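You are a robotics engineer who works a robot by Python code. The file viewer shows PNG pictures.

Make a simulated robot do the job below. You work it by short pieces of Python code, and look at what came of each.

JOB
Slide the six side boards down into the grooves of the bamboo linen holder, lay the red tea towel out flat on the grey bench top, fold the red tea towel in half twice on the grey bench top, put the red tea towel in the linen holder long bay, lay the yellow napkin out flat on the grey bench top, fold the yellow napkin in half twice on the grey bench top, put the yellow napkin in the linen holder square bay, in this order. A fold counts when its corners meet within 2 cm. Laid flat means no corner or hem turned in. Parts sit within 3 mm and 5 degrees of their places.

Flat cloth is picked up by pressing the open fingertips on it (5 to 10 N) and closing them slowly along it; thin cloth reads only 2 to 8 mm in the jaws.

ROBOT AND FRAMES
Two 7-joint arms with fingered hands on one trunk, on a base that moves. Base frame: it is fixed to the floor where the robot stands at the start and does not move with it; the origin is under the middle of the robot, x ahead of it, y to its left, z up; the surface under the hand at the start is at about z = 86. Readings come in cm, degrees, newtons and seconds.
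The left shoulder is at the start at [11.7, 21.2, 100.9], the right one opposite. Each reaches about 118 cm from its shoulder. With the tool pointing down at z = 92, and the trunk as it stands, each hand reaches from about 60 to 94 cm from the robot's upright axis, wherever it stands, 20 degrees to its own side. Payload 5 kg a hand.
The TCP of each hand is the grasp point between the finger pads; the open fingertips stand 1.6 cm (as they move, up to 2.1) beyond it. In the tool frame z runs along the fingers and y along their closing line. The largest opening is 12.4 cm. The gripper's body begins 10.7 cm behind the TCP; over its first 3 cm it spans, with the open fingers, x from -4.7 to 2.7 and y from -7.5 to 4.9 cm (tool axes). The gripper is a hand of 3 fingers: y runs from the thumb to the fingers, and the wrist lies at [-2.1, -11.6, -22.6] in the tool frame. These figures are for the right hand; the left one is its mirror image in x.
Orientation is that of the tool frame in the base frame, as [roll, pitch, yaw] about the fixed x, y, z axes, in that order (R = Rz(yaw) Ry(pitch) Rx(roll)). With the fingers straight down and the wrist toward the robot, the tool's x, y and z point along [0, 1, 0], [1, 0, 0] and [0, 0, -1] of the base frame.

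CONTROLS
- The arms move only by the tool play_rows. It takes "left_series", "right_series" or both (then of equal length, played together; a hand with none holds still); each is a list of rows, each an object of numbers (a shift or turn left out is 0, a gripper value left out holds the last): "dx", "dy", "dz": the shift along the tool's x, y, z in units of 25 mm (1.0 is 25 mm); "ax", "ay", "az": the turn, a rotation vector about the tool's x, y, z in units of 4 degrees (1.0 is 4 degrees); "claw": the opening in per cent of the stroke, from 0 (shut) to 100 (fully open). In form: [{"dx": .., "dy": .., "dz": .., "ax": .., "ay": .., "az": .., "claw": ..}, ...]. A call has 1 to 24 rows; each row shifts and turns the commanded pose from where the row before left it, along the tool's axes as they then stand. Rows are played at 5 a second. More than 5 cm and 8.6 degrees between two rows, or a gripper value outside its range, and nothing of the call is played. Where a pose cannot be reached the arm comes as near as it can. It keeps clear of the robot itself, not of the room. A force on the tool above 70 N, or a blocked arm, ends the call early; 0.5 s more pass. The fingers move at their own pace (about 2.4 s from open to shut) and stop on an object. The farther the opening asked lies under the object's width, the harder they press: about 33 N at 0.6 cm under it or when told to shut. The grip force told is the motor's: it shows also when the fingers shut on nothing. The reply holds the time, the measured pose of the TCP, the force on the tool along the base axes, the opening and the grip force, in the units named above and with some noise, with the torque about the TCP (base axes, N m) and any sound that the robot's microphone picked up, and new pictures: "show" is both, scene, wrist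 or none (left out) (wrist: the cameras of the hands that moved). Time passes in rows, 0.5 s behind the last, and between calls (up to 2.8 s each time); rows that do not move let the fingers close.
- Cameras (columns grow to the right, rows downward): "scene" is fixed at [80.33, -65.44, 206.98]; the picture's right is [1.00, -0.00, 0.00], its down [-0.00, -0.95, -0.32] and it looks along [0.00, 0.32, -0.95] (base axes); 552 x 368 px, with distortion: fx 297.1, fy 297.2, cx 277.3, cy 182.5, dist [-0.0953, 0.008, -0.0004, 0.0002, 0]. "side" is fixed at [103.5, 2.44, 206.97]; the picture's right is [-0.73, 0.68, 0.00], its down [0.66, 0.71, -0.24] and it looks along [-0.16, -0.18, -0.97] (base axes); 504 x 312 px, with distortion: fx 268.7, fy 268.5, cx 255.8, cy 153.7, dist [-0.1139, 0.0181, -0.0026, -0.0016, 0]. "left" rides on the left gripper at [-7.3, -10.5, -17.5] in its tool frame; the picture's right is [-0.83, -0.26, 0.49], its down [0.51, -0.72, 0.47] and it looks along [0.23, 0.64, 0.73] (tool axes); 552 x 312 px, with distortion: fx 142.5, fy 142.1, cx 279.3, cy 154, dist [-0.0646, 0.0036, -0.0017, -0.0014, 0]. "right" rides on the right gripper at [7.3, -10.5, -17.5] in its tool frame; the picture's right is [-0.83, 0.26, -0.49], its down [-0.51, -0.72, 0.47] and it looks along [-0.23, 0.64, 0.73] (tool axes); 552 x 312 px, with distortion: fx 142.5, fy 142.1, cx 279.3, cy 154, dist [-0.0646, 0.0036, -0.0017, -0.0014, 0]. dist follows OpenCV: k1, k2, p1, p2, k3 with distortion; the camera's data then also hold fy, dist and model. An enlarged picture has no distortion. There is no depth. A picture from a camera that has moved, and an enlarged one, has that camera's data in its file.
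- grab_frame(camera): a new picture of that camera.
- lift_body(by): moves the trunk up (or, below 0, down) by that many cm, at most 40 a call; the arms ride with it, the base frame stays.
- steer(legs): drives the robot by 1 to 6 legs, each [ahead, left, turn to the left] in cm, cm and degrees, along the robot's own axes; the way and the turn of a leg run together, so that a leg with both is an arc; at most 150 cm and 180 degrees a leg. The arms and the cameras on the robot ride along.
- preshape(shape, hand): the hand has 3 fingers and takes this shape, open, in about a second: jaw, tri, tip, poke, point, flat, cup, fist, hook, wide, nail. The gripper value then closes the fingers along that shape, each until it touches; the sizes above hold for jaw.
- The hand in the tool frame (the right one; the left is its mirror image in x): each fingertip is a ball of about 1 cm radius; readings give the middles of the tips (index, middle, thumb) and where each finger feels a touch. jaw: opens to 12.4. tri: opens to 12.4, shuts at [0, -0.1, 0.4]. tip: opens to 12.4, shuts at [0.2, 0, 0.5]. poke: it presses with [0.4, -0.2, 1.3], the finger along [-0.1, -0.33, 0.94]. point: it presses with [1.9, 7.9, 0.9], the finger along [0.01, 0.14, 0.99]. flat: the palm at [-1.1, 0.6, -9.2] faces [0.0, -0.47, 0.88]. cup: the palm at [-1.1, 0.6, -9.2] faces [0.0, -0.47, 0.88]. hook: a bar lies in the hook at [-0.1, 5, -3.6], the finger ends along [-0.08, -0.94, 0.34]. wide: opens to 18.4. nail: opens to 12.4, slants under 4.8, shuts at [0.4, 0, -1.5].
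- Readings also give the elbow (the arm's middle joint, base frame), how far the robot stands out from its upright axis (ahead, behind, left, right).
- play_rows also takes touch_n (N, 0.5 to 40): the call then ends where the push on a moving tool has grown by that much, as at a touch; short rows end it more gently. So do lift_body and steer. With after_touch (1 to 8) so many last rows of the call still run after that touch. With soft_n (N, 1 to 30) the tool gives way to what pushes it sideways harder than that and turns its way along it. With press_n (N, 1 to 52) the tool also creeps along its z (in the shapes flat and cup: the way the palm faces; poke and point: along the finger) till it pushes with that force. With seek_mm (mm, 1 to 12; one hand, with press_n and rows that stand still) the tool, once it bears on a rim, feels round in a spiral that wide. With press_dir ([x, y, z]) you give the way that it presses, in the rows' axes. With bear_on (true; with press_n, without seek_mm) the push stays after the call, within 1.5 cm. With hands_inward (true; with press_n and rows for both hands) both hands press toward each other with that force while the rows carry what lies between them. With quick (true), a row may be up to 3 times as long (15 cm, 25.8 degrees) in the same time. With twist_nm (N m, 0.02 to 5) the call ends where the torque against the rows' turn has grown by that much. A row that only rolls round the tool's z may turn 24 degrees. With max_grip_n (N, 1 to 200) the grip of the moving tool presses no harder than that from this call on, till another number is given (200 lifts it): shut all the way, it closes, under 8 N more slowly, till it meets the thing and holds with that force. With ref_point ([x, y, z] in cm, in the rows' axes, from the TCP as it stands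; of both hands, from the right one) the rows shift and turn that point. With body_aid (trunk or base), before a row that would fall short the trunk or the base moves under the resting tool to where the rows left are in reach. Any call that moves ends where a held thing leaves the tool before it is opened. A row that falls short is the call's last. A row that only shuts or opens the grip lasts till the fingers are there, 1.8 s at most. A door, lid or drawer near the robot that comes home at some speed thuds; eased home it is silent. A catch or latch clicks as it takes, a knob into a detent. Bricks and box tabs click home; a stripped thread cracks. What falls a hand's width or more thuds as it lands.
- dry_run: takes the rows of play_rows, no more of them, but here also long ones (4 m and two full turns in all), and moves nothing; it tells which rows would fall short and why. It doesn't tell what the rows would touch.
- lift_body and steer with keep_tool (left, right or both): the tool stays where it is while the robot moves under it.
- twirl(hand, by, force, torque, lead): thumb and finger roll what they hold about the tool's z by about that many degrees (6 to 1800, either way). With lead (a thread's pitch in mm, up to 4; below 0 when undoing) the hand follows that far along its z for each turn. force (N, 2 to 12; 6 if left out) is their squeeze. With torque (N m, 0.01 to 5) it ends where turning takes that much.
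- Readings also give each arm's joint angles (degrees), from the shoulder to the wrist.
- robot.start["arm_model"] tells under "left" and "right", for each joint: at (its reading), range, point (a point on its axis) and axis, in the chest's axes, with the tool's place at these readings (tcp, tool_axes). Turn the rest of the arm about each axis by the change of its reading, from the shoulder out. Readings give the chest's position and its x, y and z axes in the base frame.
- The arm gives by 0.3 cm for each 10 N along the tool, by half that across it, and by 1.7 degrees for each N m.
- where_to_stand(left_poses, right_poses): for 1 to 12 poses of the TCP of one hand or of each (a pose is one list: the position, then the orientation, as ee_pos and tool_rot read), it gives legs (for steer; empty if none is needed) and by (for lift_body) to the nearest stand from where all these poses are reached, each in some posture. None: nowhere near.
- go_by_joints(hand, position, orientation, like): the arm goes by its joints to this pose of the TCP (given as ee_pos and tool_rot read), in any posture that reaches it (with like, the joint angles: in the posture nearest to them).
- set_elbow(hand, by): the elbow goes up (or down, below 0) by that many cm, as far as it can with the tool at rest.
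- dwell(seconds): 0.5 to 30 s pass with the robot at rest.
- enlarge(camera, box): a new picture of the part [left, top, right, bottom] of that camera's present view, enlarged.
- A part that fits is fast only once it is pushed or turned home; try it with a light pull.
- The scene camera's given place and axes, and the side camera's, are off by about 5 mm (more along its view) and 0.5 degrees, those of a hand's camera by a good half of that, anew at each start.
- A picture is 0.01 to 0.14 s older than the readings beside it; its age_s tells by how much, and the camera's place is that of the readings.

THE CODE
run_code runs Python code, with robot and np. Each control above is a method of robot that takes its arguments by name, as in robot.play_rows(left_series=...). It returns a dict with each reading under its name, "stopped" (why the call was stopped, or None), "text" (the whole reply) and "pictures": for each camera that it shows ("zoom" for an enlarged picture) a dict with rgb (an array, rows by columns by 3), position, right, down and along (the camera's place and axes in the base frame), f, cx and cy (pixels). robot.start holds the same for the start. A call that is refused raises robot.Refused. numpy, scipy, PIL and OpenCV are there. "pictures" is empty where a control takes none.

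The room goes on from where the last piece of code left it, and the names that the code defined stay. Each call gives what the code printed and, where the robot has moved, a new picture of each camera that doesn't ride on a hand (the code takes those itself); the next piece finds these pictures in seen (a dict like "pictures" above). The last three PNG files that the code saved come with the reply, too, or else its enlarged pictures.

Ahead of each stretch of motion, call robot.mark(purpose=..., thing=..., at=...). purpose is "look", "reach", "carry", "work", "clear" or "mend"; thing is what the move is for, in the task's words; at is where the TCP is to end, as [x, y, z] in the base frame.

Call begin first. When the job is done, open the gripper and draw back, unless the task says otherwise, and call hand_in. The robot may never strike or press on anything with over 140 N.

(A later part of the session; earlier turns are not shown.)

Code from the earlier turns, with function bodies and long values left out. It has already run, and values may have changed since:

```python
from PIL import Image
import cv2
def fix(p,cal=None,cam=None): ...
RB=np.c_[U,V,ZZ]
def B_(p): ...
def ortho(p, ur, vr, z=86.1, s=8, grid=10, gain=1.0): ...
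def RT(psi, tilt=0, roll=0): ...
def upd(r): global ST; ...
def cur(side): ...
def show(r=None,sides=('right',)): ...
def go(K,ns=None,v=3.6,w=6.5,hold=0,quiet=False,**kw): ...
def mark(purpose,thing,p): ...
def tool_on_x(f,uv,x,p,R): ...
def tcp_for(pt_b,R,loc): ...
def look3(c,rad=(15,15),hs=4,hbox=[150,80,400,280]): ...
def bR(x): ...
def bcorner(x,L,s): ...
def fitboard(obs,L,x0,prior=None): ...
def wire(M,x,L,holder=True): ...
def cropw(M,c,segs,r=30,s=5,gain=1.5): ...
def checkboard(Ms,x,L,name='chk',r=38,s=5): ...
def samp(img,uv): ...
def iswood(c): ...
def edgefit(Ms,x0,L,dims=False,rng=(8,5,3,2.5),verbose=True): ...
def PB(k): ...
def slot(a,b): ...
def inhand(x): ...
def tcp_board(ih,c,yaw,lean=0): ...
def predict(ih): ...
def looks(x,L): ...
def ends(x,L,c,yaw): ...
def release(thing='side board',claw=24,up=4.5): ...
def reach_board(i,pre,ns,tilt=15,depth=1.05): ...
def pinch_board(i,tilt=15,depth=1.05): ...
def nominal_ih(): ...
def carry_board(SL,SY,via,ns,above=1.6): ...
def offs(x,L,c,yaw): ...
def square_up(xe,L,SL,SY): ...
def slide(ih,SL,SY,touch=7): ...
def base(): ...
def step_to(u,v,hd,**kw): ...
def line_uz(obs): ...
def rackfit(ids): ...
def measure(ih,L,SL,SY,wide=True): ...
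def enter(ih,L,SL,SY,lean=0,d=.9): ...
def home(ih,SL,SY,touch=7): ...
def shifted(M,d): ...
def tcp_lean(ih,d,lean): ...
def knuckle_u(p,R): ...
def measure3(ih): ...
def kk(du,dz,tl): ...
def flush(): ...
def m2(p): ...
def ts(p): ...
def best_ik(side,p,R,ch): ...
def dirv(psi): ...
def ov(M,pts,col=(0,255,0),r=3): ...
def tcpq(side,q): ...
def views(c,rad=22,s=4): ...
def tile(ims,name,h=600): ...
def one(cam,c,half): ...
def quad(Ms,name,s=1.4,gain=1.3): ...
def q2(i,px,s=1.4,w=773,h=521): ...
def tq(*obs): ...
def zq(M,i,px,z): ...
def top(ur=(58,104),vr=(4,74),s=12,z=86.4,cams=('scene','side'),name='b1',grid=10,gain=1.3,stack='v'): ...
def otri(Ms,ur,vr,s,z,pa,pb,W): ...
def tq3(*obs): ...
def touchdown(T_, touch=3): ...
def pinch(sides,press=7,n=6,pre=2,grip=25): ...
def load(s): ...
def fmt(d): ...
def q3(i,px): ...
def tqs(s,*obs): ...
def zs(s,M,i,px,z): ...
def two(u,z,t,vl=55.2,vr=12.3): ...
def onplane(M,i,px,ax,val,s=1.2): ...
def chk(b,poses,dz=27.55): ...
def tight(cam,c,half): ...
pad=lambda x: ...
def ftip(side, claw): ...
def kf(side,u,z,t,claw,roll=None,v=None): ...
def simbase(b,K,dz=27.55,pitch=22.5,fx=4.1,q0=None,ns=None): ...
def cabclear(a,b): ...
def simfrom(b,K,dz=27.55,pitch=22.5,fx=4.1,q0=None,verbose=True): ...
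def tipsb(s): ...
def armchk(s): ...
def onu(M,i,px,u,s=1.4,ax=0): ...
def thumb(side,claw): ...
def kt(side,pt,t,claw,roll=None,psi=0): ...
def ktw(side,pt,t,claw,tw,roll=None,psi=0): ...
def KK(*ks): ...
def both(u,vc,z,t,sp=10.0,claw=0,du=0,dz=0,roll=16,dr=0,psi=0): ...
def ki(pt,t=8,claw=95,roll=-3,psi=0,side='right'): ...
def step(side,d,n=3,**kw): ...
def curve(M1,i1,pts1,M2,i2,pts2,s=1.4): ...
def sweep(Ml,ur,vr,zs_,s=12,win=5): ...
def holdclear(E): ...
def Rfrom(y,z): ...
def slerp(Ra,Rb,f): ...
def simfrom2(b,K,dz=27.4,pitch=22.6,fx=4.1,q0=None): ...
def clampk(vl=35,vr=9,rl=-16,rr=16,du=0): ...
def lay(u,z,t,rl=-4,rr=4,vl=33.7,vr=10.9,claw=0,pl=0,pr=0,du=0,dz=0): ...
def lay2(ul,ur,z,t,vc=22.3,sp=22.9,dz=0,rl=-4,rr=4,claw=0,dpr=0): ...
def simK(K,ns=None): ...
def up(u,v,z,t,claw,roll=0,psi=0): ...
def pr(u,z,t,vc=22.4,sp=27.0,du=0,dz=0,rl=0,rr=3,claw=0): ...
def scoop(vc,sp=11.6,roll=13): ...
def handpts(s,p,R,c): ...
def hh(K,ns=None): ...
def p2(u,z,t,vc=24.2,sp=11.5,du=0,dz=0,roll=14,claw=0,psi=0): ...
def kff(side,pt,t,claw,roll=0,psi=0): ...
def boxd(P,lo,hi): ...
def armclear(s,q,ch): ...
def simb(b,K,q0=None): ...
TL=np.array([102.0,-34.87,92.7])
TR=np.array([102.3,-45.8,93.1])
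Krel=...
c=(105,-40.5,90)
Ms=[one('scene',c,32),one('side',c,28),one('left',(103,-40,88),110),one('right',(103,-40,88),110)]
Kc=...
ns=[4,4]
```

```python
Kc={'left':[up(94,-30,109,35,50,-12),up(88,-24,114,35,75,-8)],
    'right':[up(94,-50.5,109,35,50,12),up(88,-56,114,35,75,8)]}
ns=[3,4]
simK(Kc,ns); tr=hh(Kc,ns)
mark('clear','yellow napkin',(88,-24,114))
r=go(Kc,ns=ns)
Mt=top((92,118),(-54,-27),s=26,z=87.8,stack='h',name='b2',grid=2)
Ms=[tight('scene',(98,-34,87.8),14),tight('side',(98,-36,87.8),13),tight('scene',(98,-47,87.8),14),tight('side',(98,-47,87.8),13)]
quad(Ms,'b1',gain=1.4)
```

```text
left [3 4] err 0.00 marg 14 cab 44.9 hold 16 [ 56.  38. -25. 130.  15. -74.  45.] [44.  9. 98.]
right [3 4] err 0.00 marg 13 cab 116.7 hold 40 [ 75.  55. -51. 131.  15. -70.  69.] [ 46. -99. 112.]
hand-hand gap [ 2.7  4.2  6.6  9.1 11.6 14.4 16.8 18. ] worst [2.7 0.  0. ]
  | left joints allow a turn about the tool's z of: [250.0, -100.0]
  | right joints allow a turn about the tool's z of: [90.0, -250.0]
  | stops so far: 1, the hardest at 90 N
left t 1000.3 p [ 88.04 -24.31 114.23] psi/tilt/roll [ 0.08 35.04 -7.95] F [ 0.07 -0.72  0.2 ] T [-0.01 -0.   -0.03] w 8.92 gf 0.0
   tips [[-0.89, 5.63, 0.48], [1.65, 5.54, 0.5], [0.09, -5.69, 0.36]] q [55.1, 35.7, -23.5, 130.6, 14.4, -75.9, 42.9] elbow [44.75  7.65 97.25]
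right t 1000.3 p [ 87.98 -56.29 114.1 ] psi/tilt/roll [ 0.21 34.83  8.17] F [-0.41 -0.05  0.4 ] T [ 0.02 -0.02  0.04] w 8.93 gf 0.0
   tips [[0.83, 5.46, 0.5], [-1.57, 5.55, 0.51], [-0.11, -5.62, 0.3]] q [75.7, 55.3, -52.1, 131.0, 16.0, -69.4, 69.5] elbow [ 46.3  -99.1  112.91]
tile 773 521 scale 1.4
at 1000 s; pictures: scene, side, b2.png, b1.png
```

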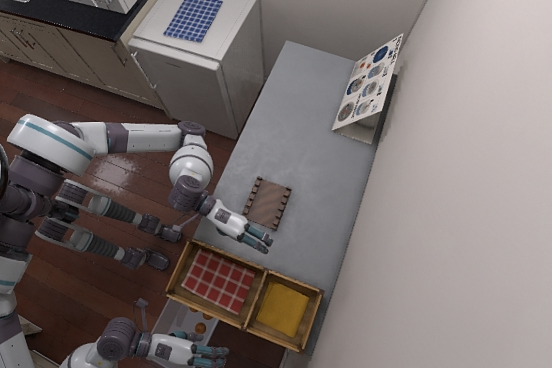

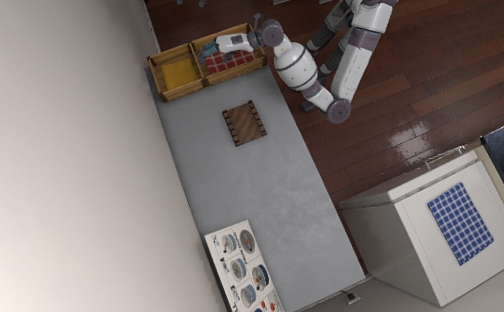

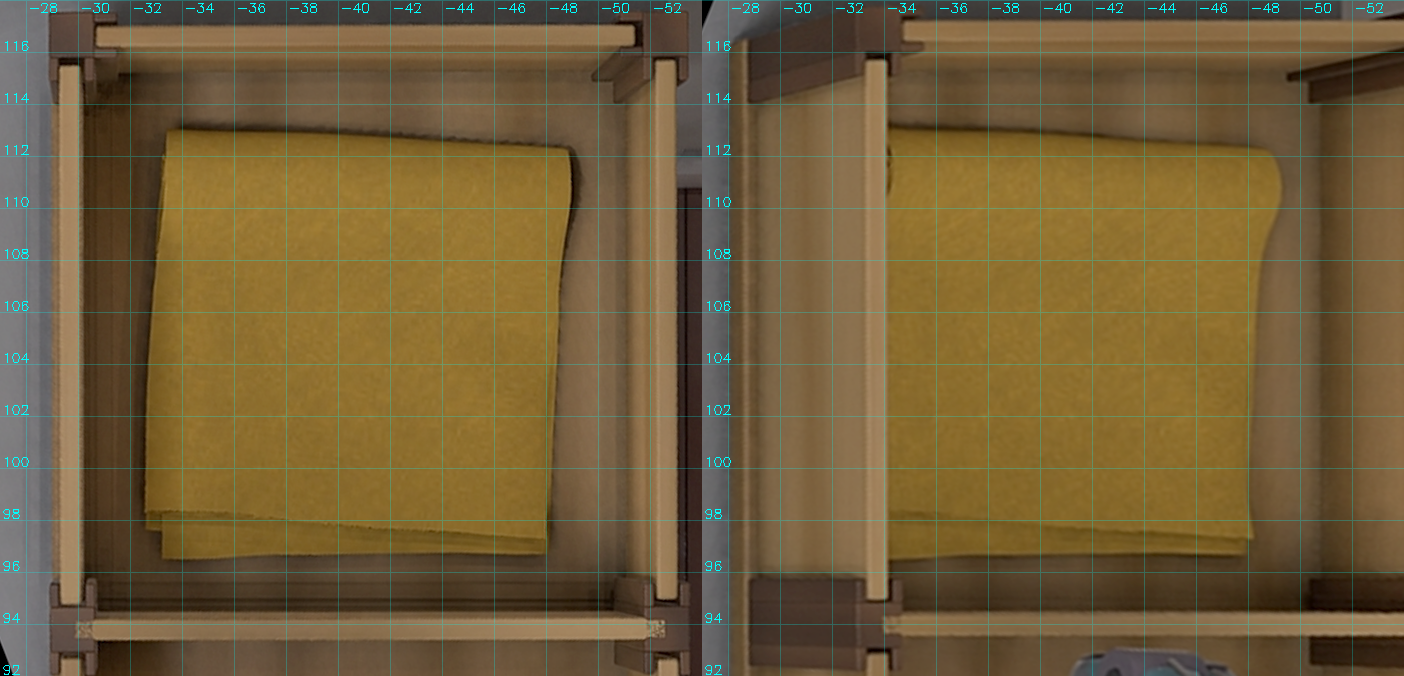

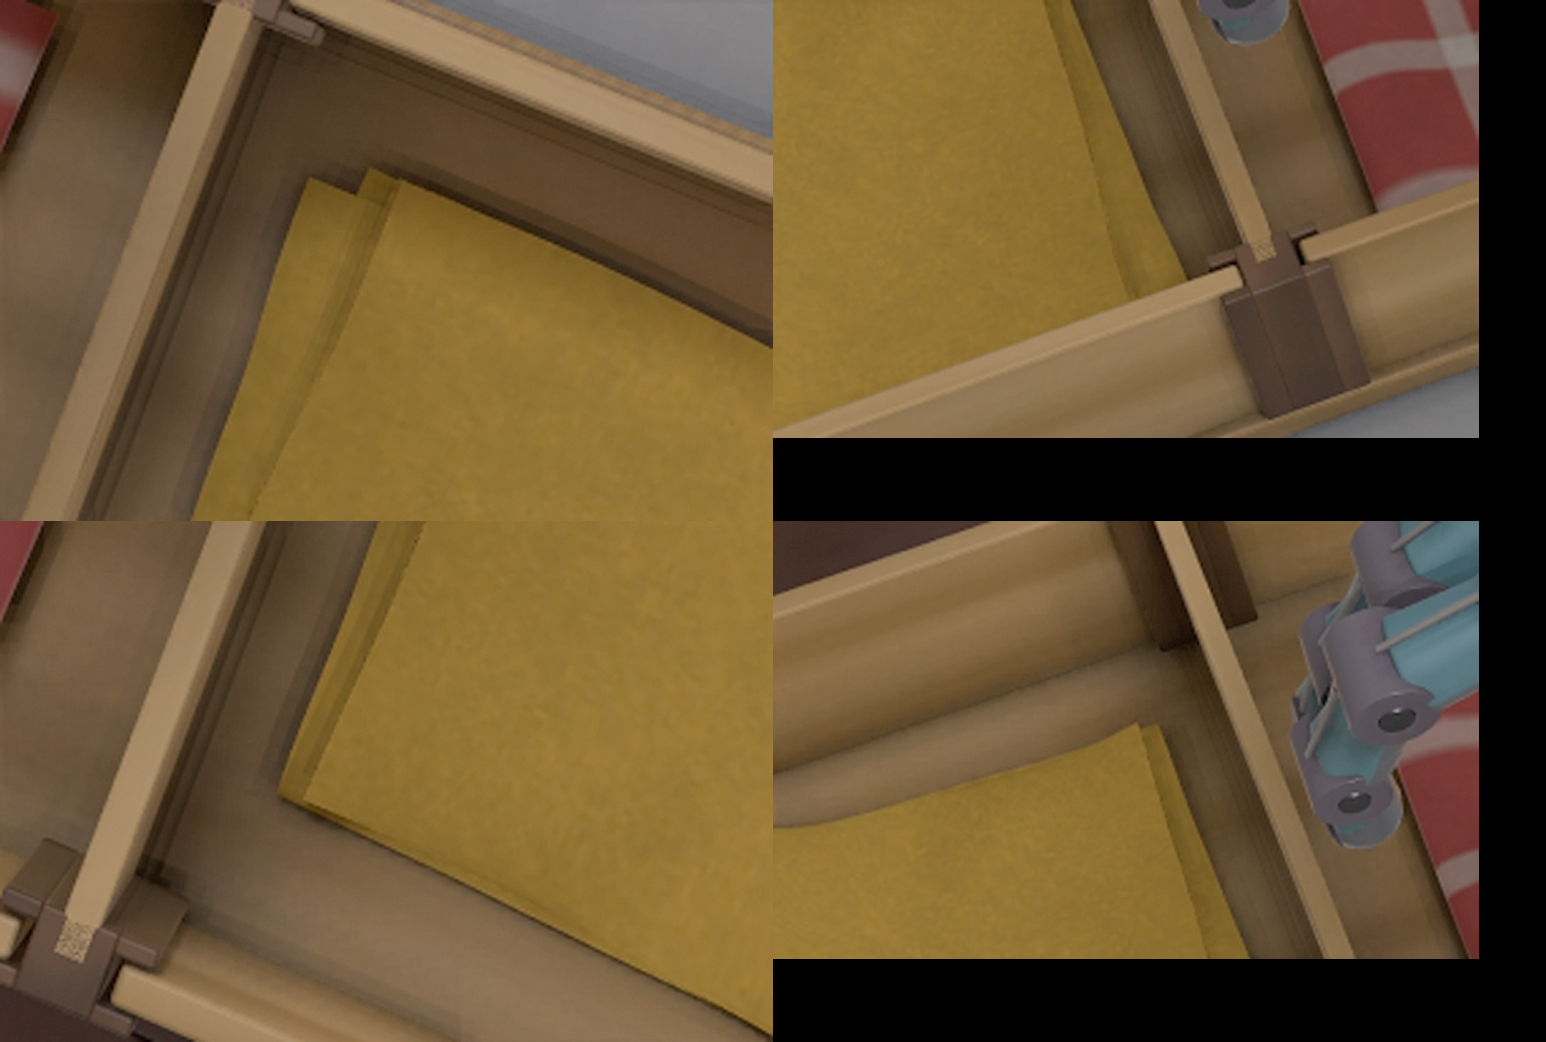

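```python
def avgshot(cam,c,half,n=6):
    Ms=[tight(cam,c,half) for i in range(n)]
    M=dict(Ms[0]); M['f32']=np.mean([m['rgb'].astype(np.float32) for m in Ms],0); M['rgb']=np.clip(M['f32']+.5,0,255).astype(np.uint8); return M
Ma=avgshot('scene',(98,-34,87.8),9,10)
print(Ma['rgb'].shape,Ma['f'])
o=ortho(fix(Ma),(95.5,101.5),(-38,-31),88.0,130,100,1.0)
g=o.astype(np.float32)
lum=g[...,0]*.5+g[...,1]*.5
lo,hi=np.percentile(lum,25),np.percentile(lum,99.5)
e=np.clip((lum-lo)/(hi-lo),0,1)*255
Image.fromarray(np.hstack([np.clip(g*1.5,0,255).astype(np.uint8),np.dstack([e]*3).astype(np.uint8)])).save('b1.png')
print(o.shape)
```

```text
(372, 552, 3) 4047.6
(780, 910, 3)
at 1000 s; pictures: b1.png
```

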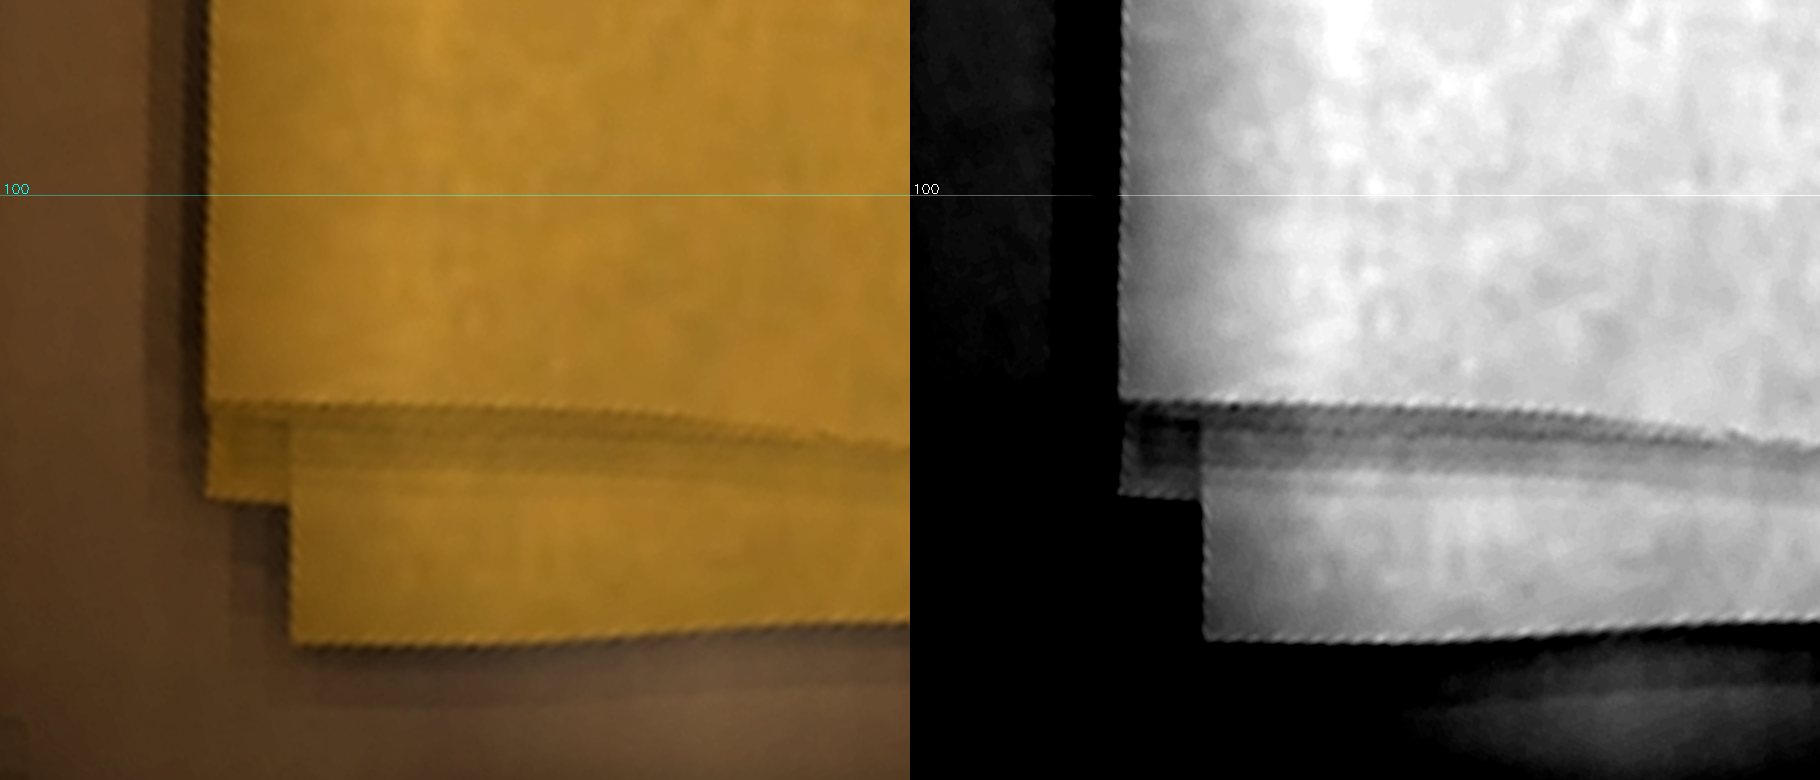

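```python
for psi,t,roll in [(90,0,0),(90,0,10),(90,0,-10),(75,0,0),(60,0,0),(45,0,0),(0,15,0),(0,5,0)]:
    R=RT(psi,t,roll)
    K={'right':[up(96,-46,106,(35+t)/2,65,(8+roll)/2,psi*.6),up(100.7,-40.5,97,t,55,roll,psi),up(100.7,-40.5,89.3,t,55,roll,psi)]}
    print((psi,t,roll),'z axis',B_(R[:,2]).round(2),end=' ')
    simK(K)
```

```text
(90, 0, 0) z axis [ 0.  0. -1.] right [9 7 3] err 0.00 marg 13 cab 123.5 hold 28 [ 90.  19. -67.  58.  96. -71. -61.] [ 64. -74. 113.]
(90, 0, 10) z axis [-0.17  0.   -0.98] right [9 7 3] err 0.00 marg 13 cab 123.5 hold 26 [ 92.  14. -66.  44. 100. -80. -63.] [ 66. -69. 114.]
(90, 0, -10) z axis [ 0.17 -0.   -0.98] right [9 7 3] err 0.00 marg 13 cab 123.5 hold 31 [ 89.  24. -68.  68.  90. -62. -59.] [ 63. -78. 112.]
(75, 0, 0) z axis [ 0.  0. -1.] right [8 6 3] err 0.00 marg 13 cab 123.5 hold 30 [ 89.  23. -69.  66.  89. -62. -42.] [ 63. -77. 112.]
(60, 0, 0) z axis [ 0.  0. -1.] right [6 5 3] err 0.00 marg 13 cab 122.9 hold 32 [ 89.  26. -71.  73.  80. -56. -20.] [ 62. -80. 112.]
(45, 0, 0) z axis [ 0.  0. -1.] right [5 4 3] err 0.00 marg 13 cab 120.4 hold 33 [ 88.  28. -72.  79.  66. -55.   3.] [ 62. -81. 112.]
(0, 15, 0) z axis [ 0.26  0.   -0.97] right [5 4 3] err 0.00 marg 13 cab 108.2 hold 28 [ 78.  26. -68.  93.  14. -71.  65.] [ 59. -79. 105.]
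(0, 5, 0) z axis [ 0.09 -0.   -1.  ] right [5 4 3] err 0.00 marg 13 cab 110.4 hold 29 [ 83.  25. -70.  88.  27. -74.  62.] [ 61. -78. 108.]
at 1000 s; pictures: none, as the robot has not moved
```

```python
K={'right':[up(96.5,-47,107,15,65,3,55),up(100.7,-40.5,97.5,1.3,55,-2,90),up(100.7,-40.5,91.0,1.3,55,-2,90)]}
ns=[8,6,4]
simK(K,ns)
pl,Rl=cur('left')
tr=hh({'right':K['right'],'left':[(pl,Rl,75)]*3},ns)
p,R,c=K['right'][-1]
print([ (p+B_(R@np.array(t))).round(2) for t in ([0.85,4.4,.45],[-1.6,4.4,.5],[0,-4.55,.27])])
```

```text
right [9 6 4] err 0.00 marg 13 cab 123.5 hold 29 [ 90.  21. -65.  61.  95. -70. -60.] [ 64. -75. 113.]
hand-hand gap [18.1 18.4 19.  19.8 20.7 21.6 20.  18.5 17.1 16.  15.1 14.3 14.  13.3 13.1 13.7 14.7 16.  17.2 17.8] worst [13.13  2.    7.  ]
[array([ 99.87, -36.09,  90.62]), array([102.32, -36.09,  90.66]), array([100.71, -45.04,  90.63])]
at 1000 s; pictures: none, as the robot has not moved
```

```python
mark('mend','yellow napkin',(100.7,-40.5,91.0))
r=go(K,ns=[9,6,4],touch_n=None) if False else go(K,ns=[9,6,4])
print(tipsb('right'))
Ms=[one('scene',(102,-40.5,90),32),one('side',(102,-40.5,90),28),tight('right',(98,-34,88),26),one('right',(99,-40,88),70)]
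quad(Ms,'b1',gain=1.4)
```

```text
| right joints allow a turn about the tool's z of: [220.0, -50.0]
  | stops so far: 1, the hardest at 90 N
right t 1004.6 p [100.83 -40.41  91.03] psi/tilt/roll [89.84  1.3  -1.9 ] F [ 0.22 -0.02  1.  ] T [-0.    0.01 -0.01] w 6.8 gf 0.1
   tips [[0.78, 4.37, 0.49], [-1.56, 4.44, 0.31], [0.1, -4.5, 0.29]] q [91.6, 21.3, -69.2, 60.5, 98.4, -68.3, -60.5] elbow [ 64.24 -75.44 113.76]
[[100.08 -36.03  90.61]
 [102.41 -35.97  90.87]
 [100.73 -44.91  90.63]]
tile 773 521 scale 1.4
at 1005 s; pictures: scene, side, b1.png
```

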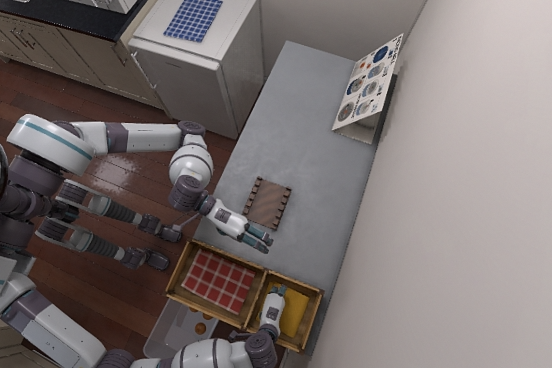

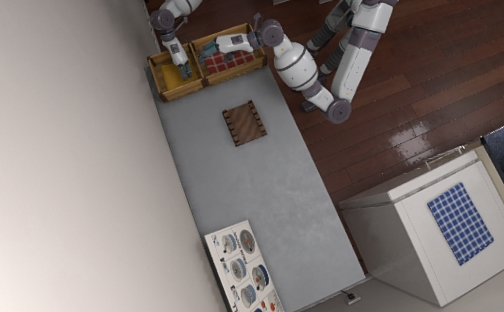

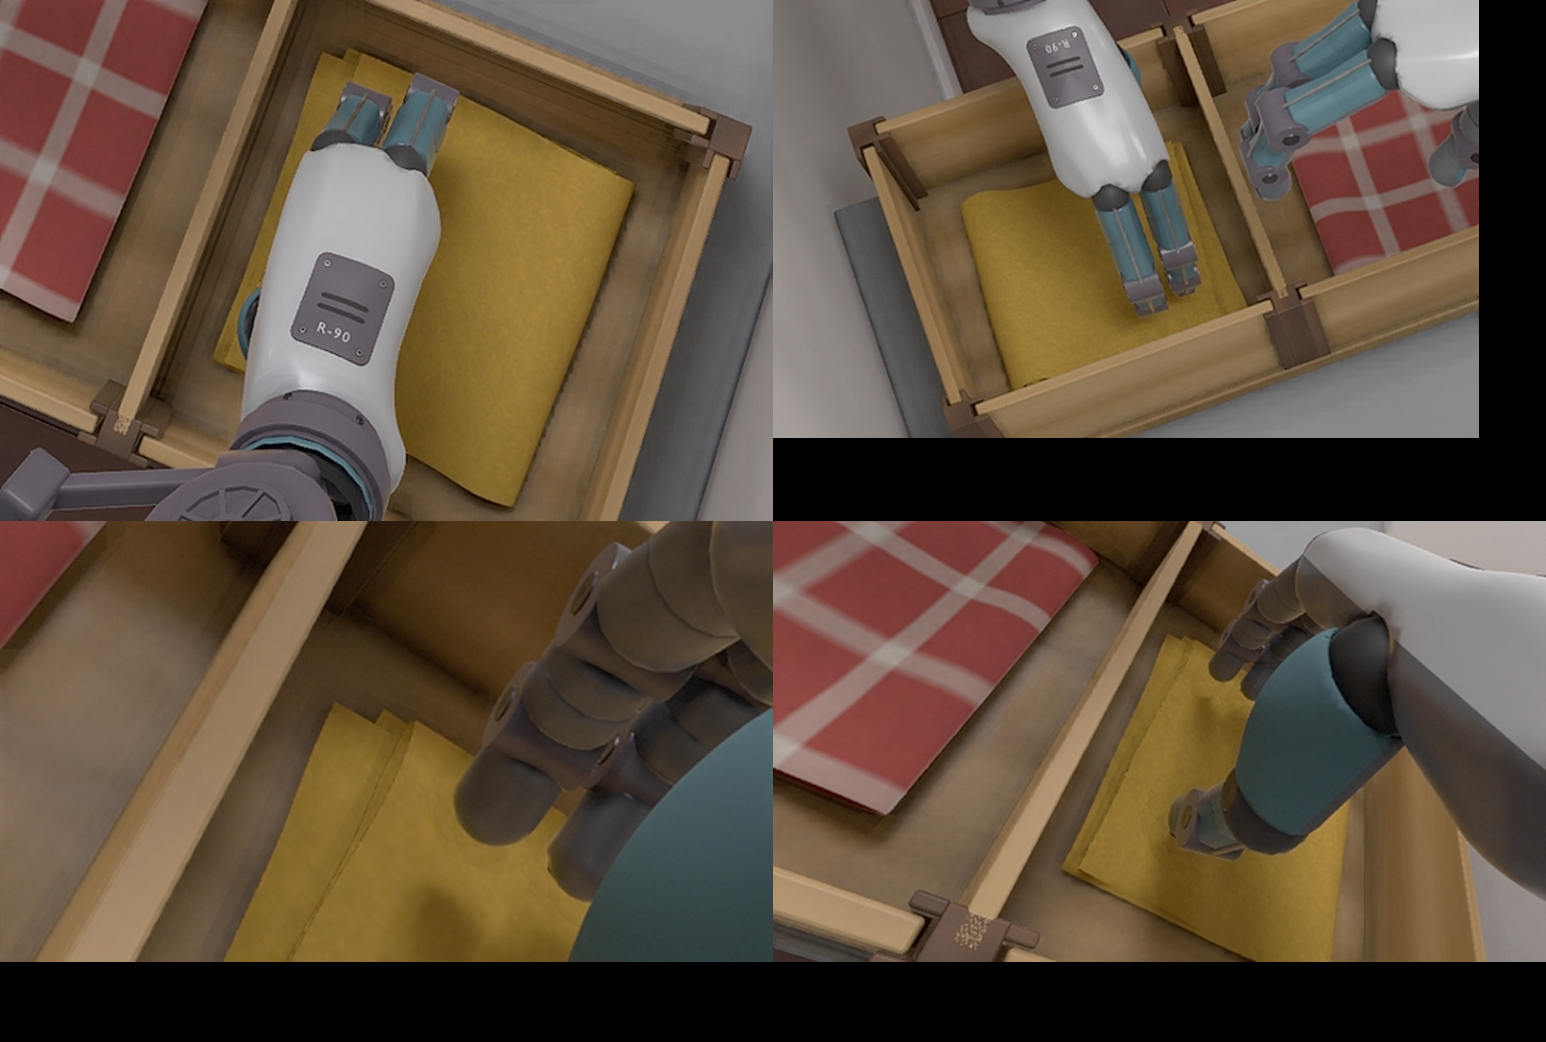

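```python
for nm,a,b in [('A',(361,53),(414,720)),('B',(347,48),(381,710)),('C',(321,53),(334,703))]:
    print(nm,tqs(1.4,(Ms[0],0,a),(Ms[2],2,b)))
Mh=avgshot('right',(98,-34,88),13,6)
Image.fromarray((255*(cv2.resize(Mh['rgb'],None,fx=2.6,fy=2.6,interpolation=cv2.INTER_CUBIC)/255.*1.6).clip(0,1)).astype(np.uint8)).save('b1.png')
```

```text
A (array([ 98.43, -32.63,  87.54]), array([0.06, 0.06]))
B (array([ 97.67, -32.66,  87.24]), array([0.04, 0.04]))
C (array([ 96.56, -33.34,  87.34]), array([0.05, 0.05]))
at 1005 s; pictures: b1.png
```

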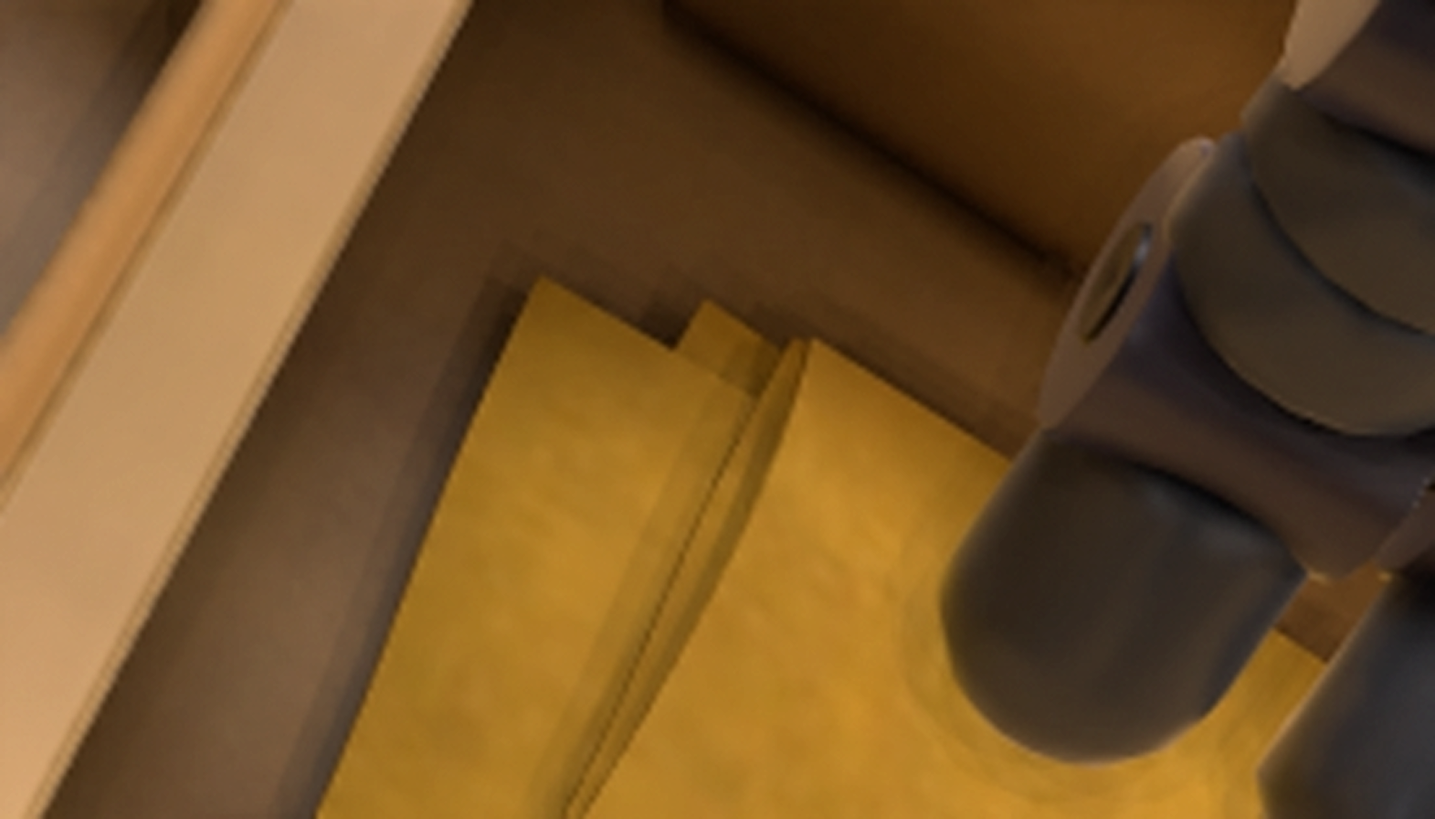

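```python
mark('mend','yellow napkin',(100.8,-40.4,89.3))
p,R=cur('right')
rows=[{'dz':0.4/2.5}]*2+[{'dz':0.1/2.5}]*13
r=upd(robot.play_rows(right_series=rows,touch_n=1.0)); show(r,('right',))
print(tipsb('right'))
print(r['text'][-900:])
Ms=[one('scene',(102,-40.5,90),32),one('side',(102,-40.5,90),28),tight('right',(98,-34,88),26),tight('right',(99,-45,88),32)]
quad(Ms,'b1',gain=1.4)
```

```text
STOPPED: stopped in row 15 (right hand): the force on the tool changed by as much as was asked; the commanded pose now lies on the row's line, as far along as the tool got
  | right joints allow a turn about the tool's z of: [220.0, -50.0]
  | stops so far: 1, the hardest at 90 N
  | stopped in row 15 (right hand): the force on the tool changed by as much as was asked; the commanded pose now lies on the row's line, as far along as the tool got
right t 1008.3 p [100.87 -40.36  89.05] psi/tilt/roll [89.85  1.3  -2.  ] F [ 0.55 -0.32  0.9 ] T [-0.06 -0.02 -0.01] w 6.8 gf 0.0
   tips [[0.78, 4.37, 0.49], [-1.56, 4.44, 0.31], [0.1, -4.5, 0.29]] q [91.0, 21.0, -70.4, 59.6, 98.8, -66.9, -61.6] elbow [ 64.11 -75.36 113.  ]
[[100.12 -35.98  88.63]
 [102.45 -35.92  88.9 ]
 [100.77 -44.86  88.65]]
6]
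right_ee_pos: [79.45, -74.11, 89.05]
right_tool_rot: [178.7, 2.0, 158.6]
right_force: [0.4, -0.5, 0.9]
right_torque: [-0.06, 0.0, -0.01]
right_grip_width: 6.8
right_finger_force: 0.0
right_shape: jaw
right_fingertips: [[0.78, 4.37, 0.49], [-1.56, 4.44, 0.31], [0.1, -4.5, 0.29]]
right_joint angles: [91.0, 21.0, -70.4, 59.6, 98.8, -66.9, -61.6]
right_elbow: [32.52, -93.44, 113.0]
right joints allow a turn about the tool's z of: [220.0, -50.0]
trunk travel left (down, up): [-47.9, 8.4]
robot x, y, heading: [-0.57, -43.46, -21.1]
stands out: [93.0, 26.0, 57.0, 44.5]
chest position: [3.13, -44.76, 129.69]
chest axes: [[0.8641, -0.328, -0.3818], [0.3549, 0.9349, 0.0], [0.3569, -0.1355, 0.9242]]
stops so far: 1, the hardest at 90 N
stopped in row 15 (right hand): the force on the tool changed by as much as was asked; the commanded pose now lies on the row's line, as far along as the tool got
tile 773 521 scale 1.4
at 1008 s; pictures: scene, side, b1.png
```

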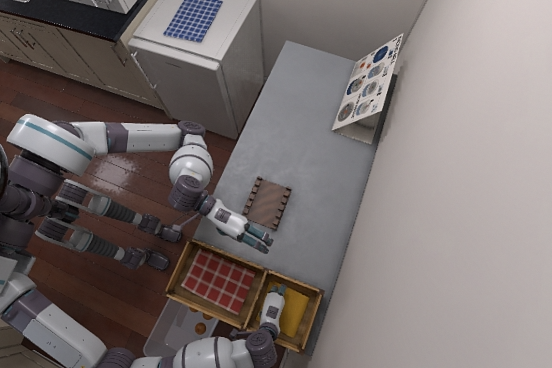

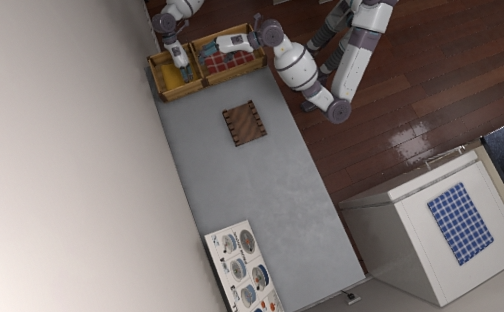

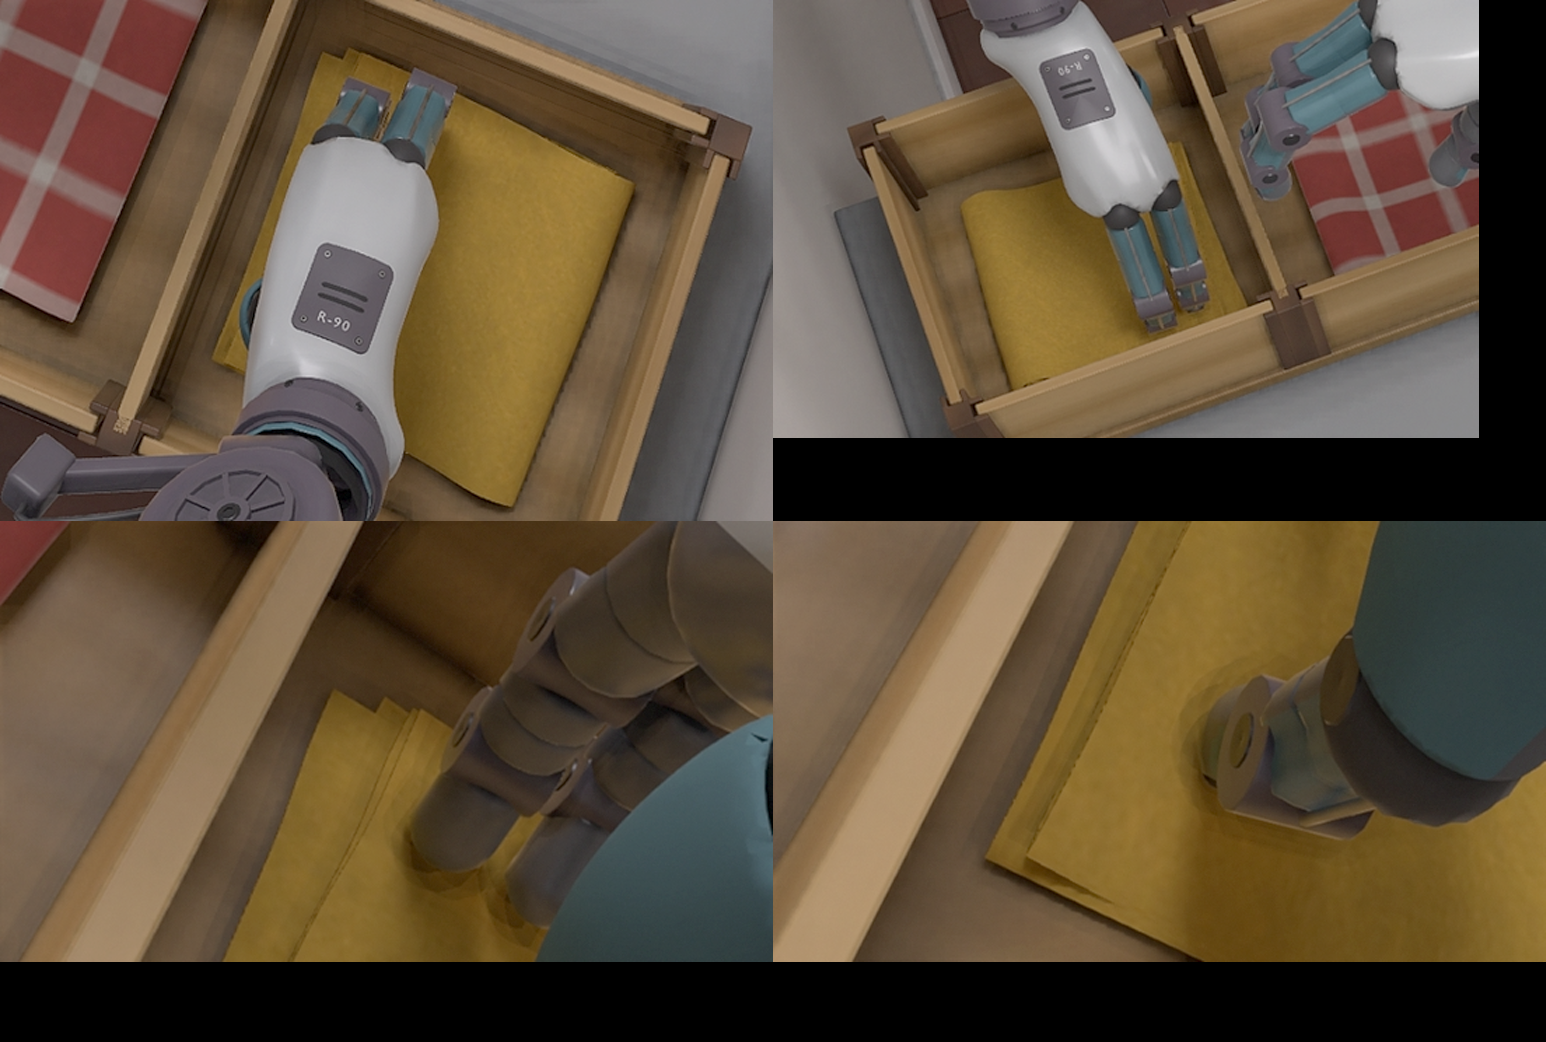

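```python
def rowsb(side,d,n):
    p,R=cur(side); t=R.T@(RB@np.array(d,float))/2.5/n
    return [{'dx':t[0],'dy':t[1],'dz':t[2]} for i in range(n)]
mark('mend','yellow napkin',(100.25,-40.35,89.05))
r=upd(robot.play_rows(right_series=rowsb('right',(-0.6,0.02,0),4))); show(r,('right',))
print(tipsb('right'))
Ms=[one('scene',(102,-40.5,90),32),tight('scene',(98,-34,87.8),9),tight('right',(98,-34,88),26),tight('right',(99,-45,88),32)]
quad(Ms,'b1',gain=1.4)
```

```text
| right joints allow a turn about the tool's z of: [220.0, -50.0]
  | stops so far: 1, the hardest at 90 N
right t 1009.6 p [100.23 -40.4   89.04] psi/tilt/roll [89.94  1.   -2.1 ] F [0.32 0.55 1.2 ] T [-0.05 -0.05  0.06] w 6.79 gf 0.1
   tips [[0.78, 4.37, 0.49], [-1.56, 4.44, 0.31], [-0.09, -4.53, 0.38]] q [90.7, 21.7, -70.5, 61.2, 98.4, -66.7, -60.8] elbow [ 64.05 -75.86 113.15]
[[ 99.48 -36.02  88.6 ]
 [101.81 -35.96  88.86]
 [100.33 -44.92  88.58]]
tile 773 521 scale 1.4
at 1010 s; pictures: scene, side, b1.png
```

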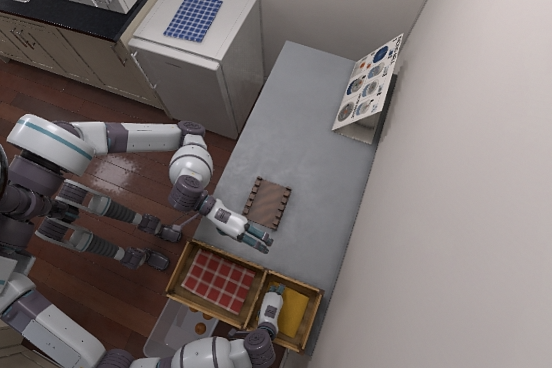

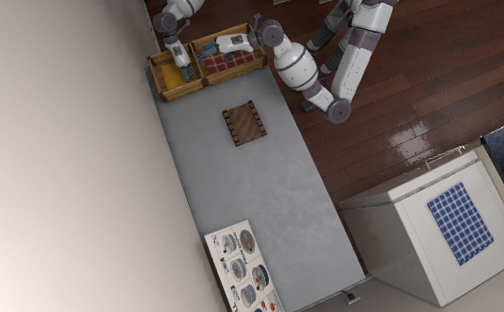

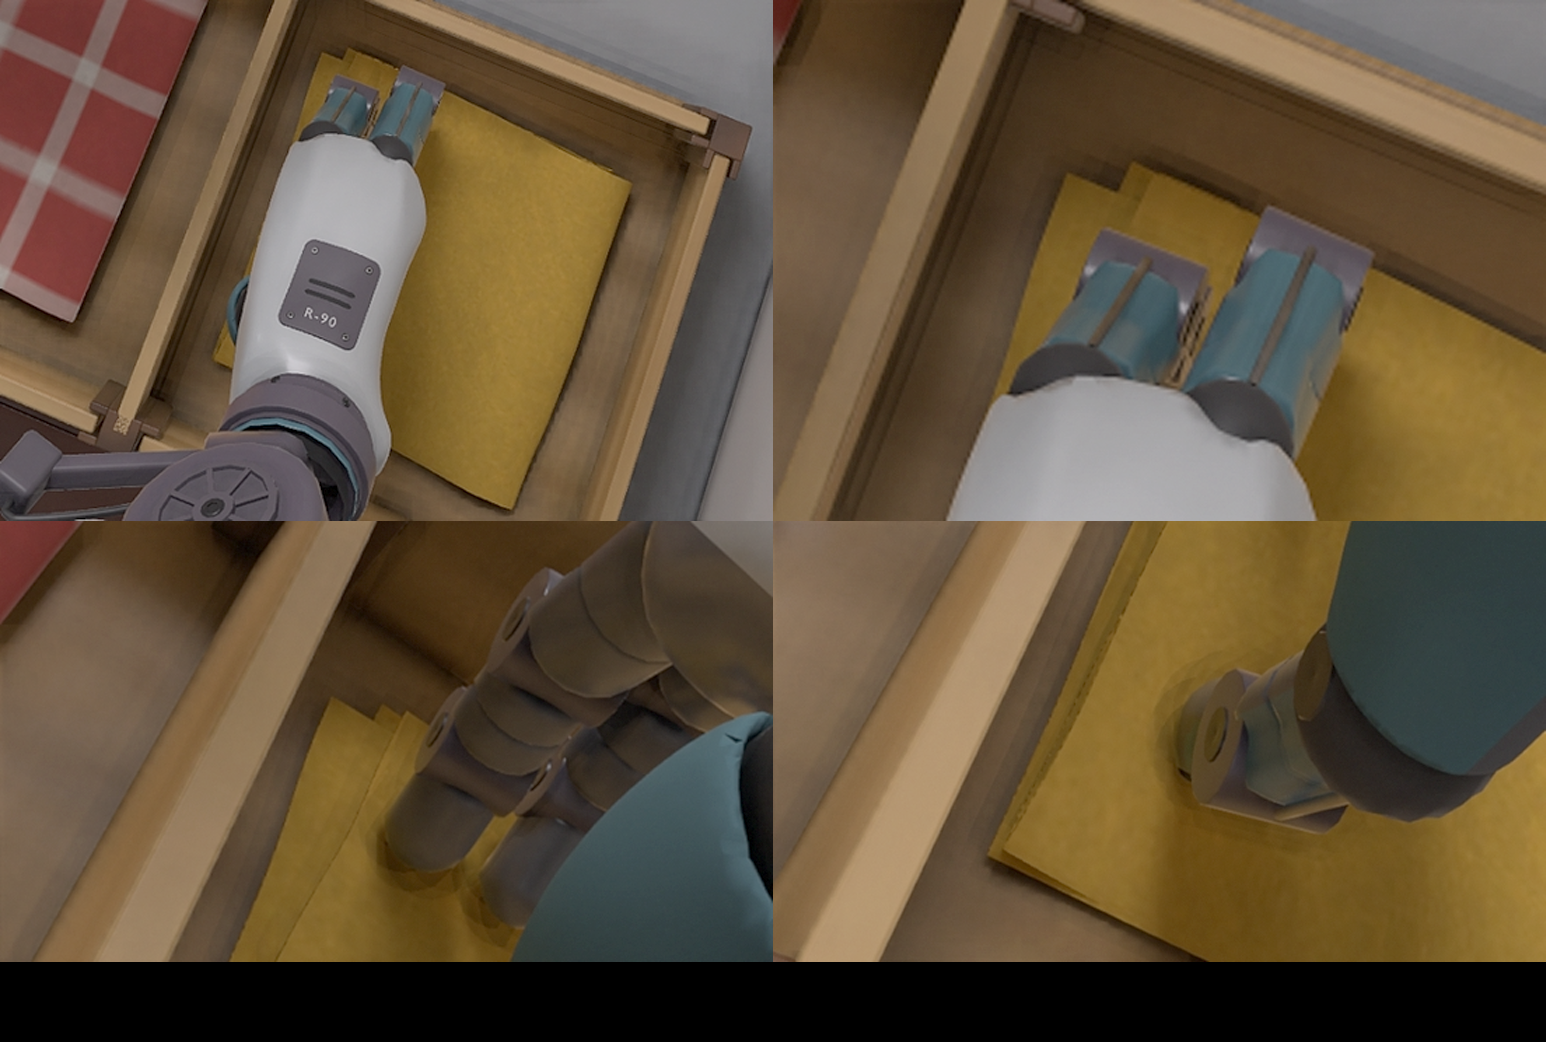

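```python
def cornerlook(name='b1'):
    Mh=avgshot('right',(98,-34,88),13,5); Mc=avgshot('scene',(98,-34,87.8),9,5)
    a=ortho(fix(Mh),(95.5,101.5),(-38,-31),87.45,110,1,1.0); b=ortho(fix(Mc),(95.5,101.5),(-38,-31),87.45,110,1,1.0)
    Image.fromarray(np.clip(np.hstack([a,b]).astype(float)*1.6,0,255).astype(np.uint8)).save(name+'.png'); return Mh,Mc
Mh,Mc=cornerlook()
Image.fromarray((255*(cv2.resize(Mh['rgb'],None,fx=2.6,fy=2.6,interpolation=cv2.INTER_CUBIC)/255.*1.6).clip(0,1)).astype(np.uint8)).save('b2.png')
```

```text
at 1010 s; pictures: b1.png, b2.png
```

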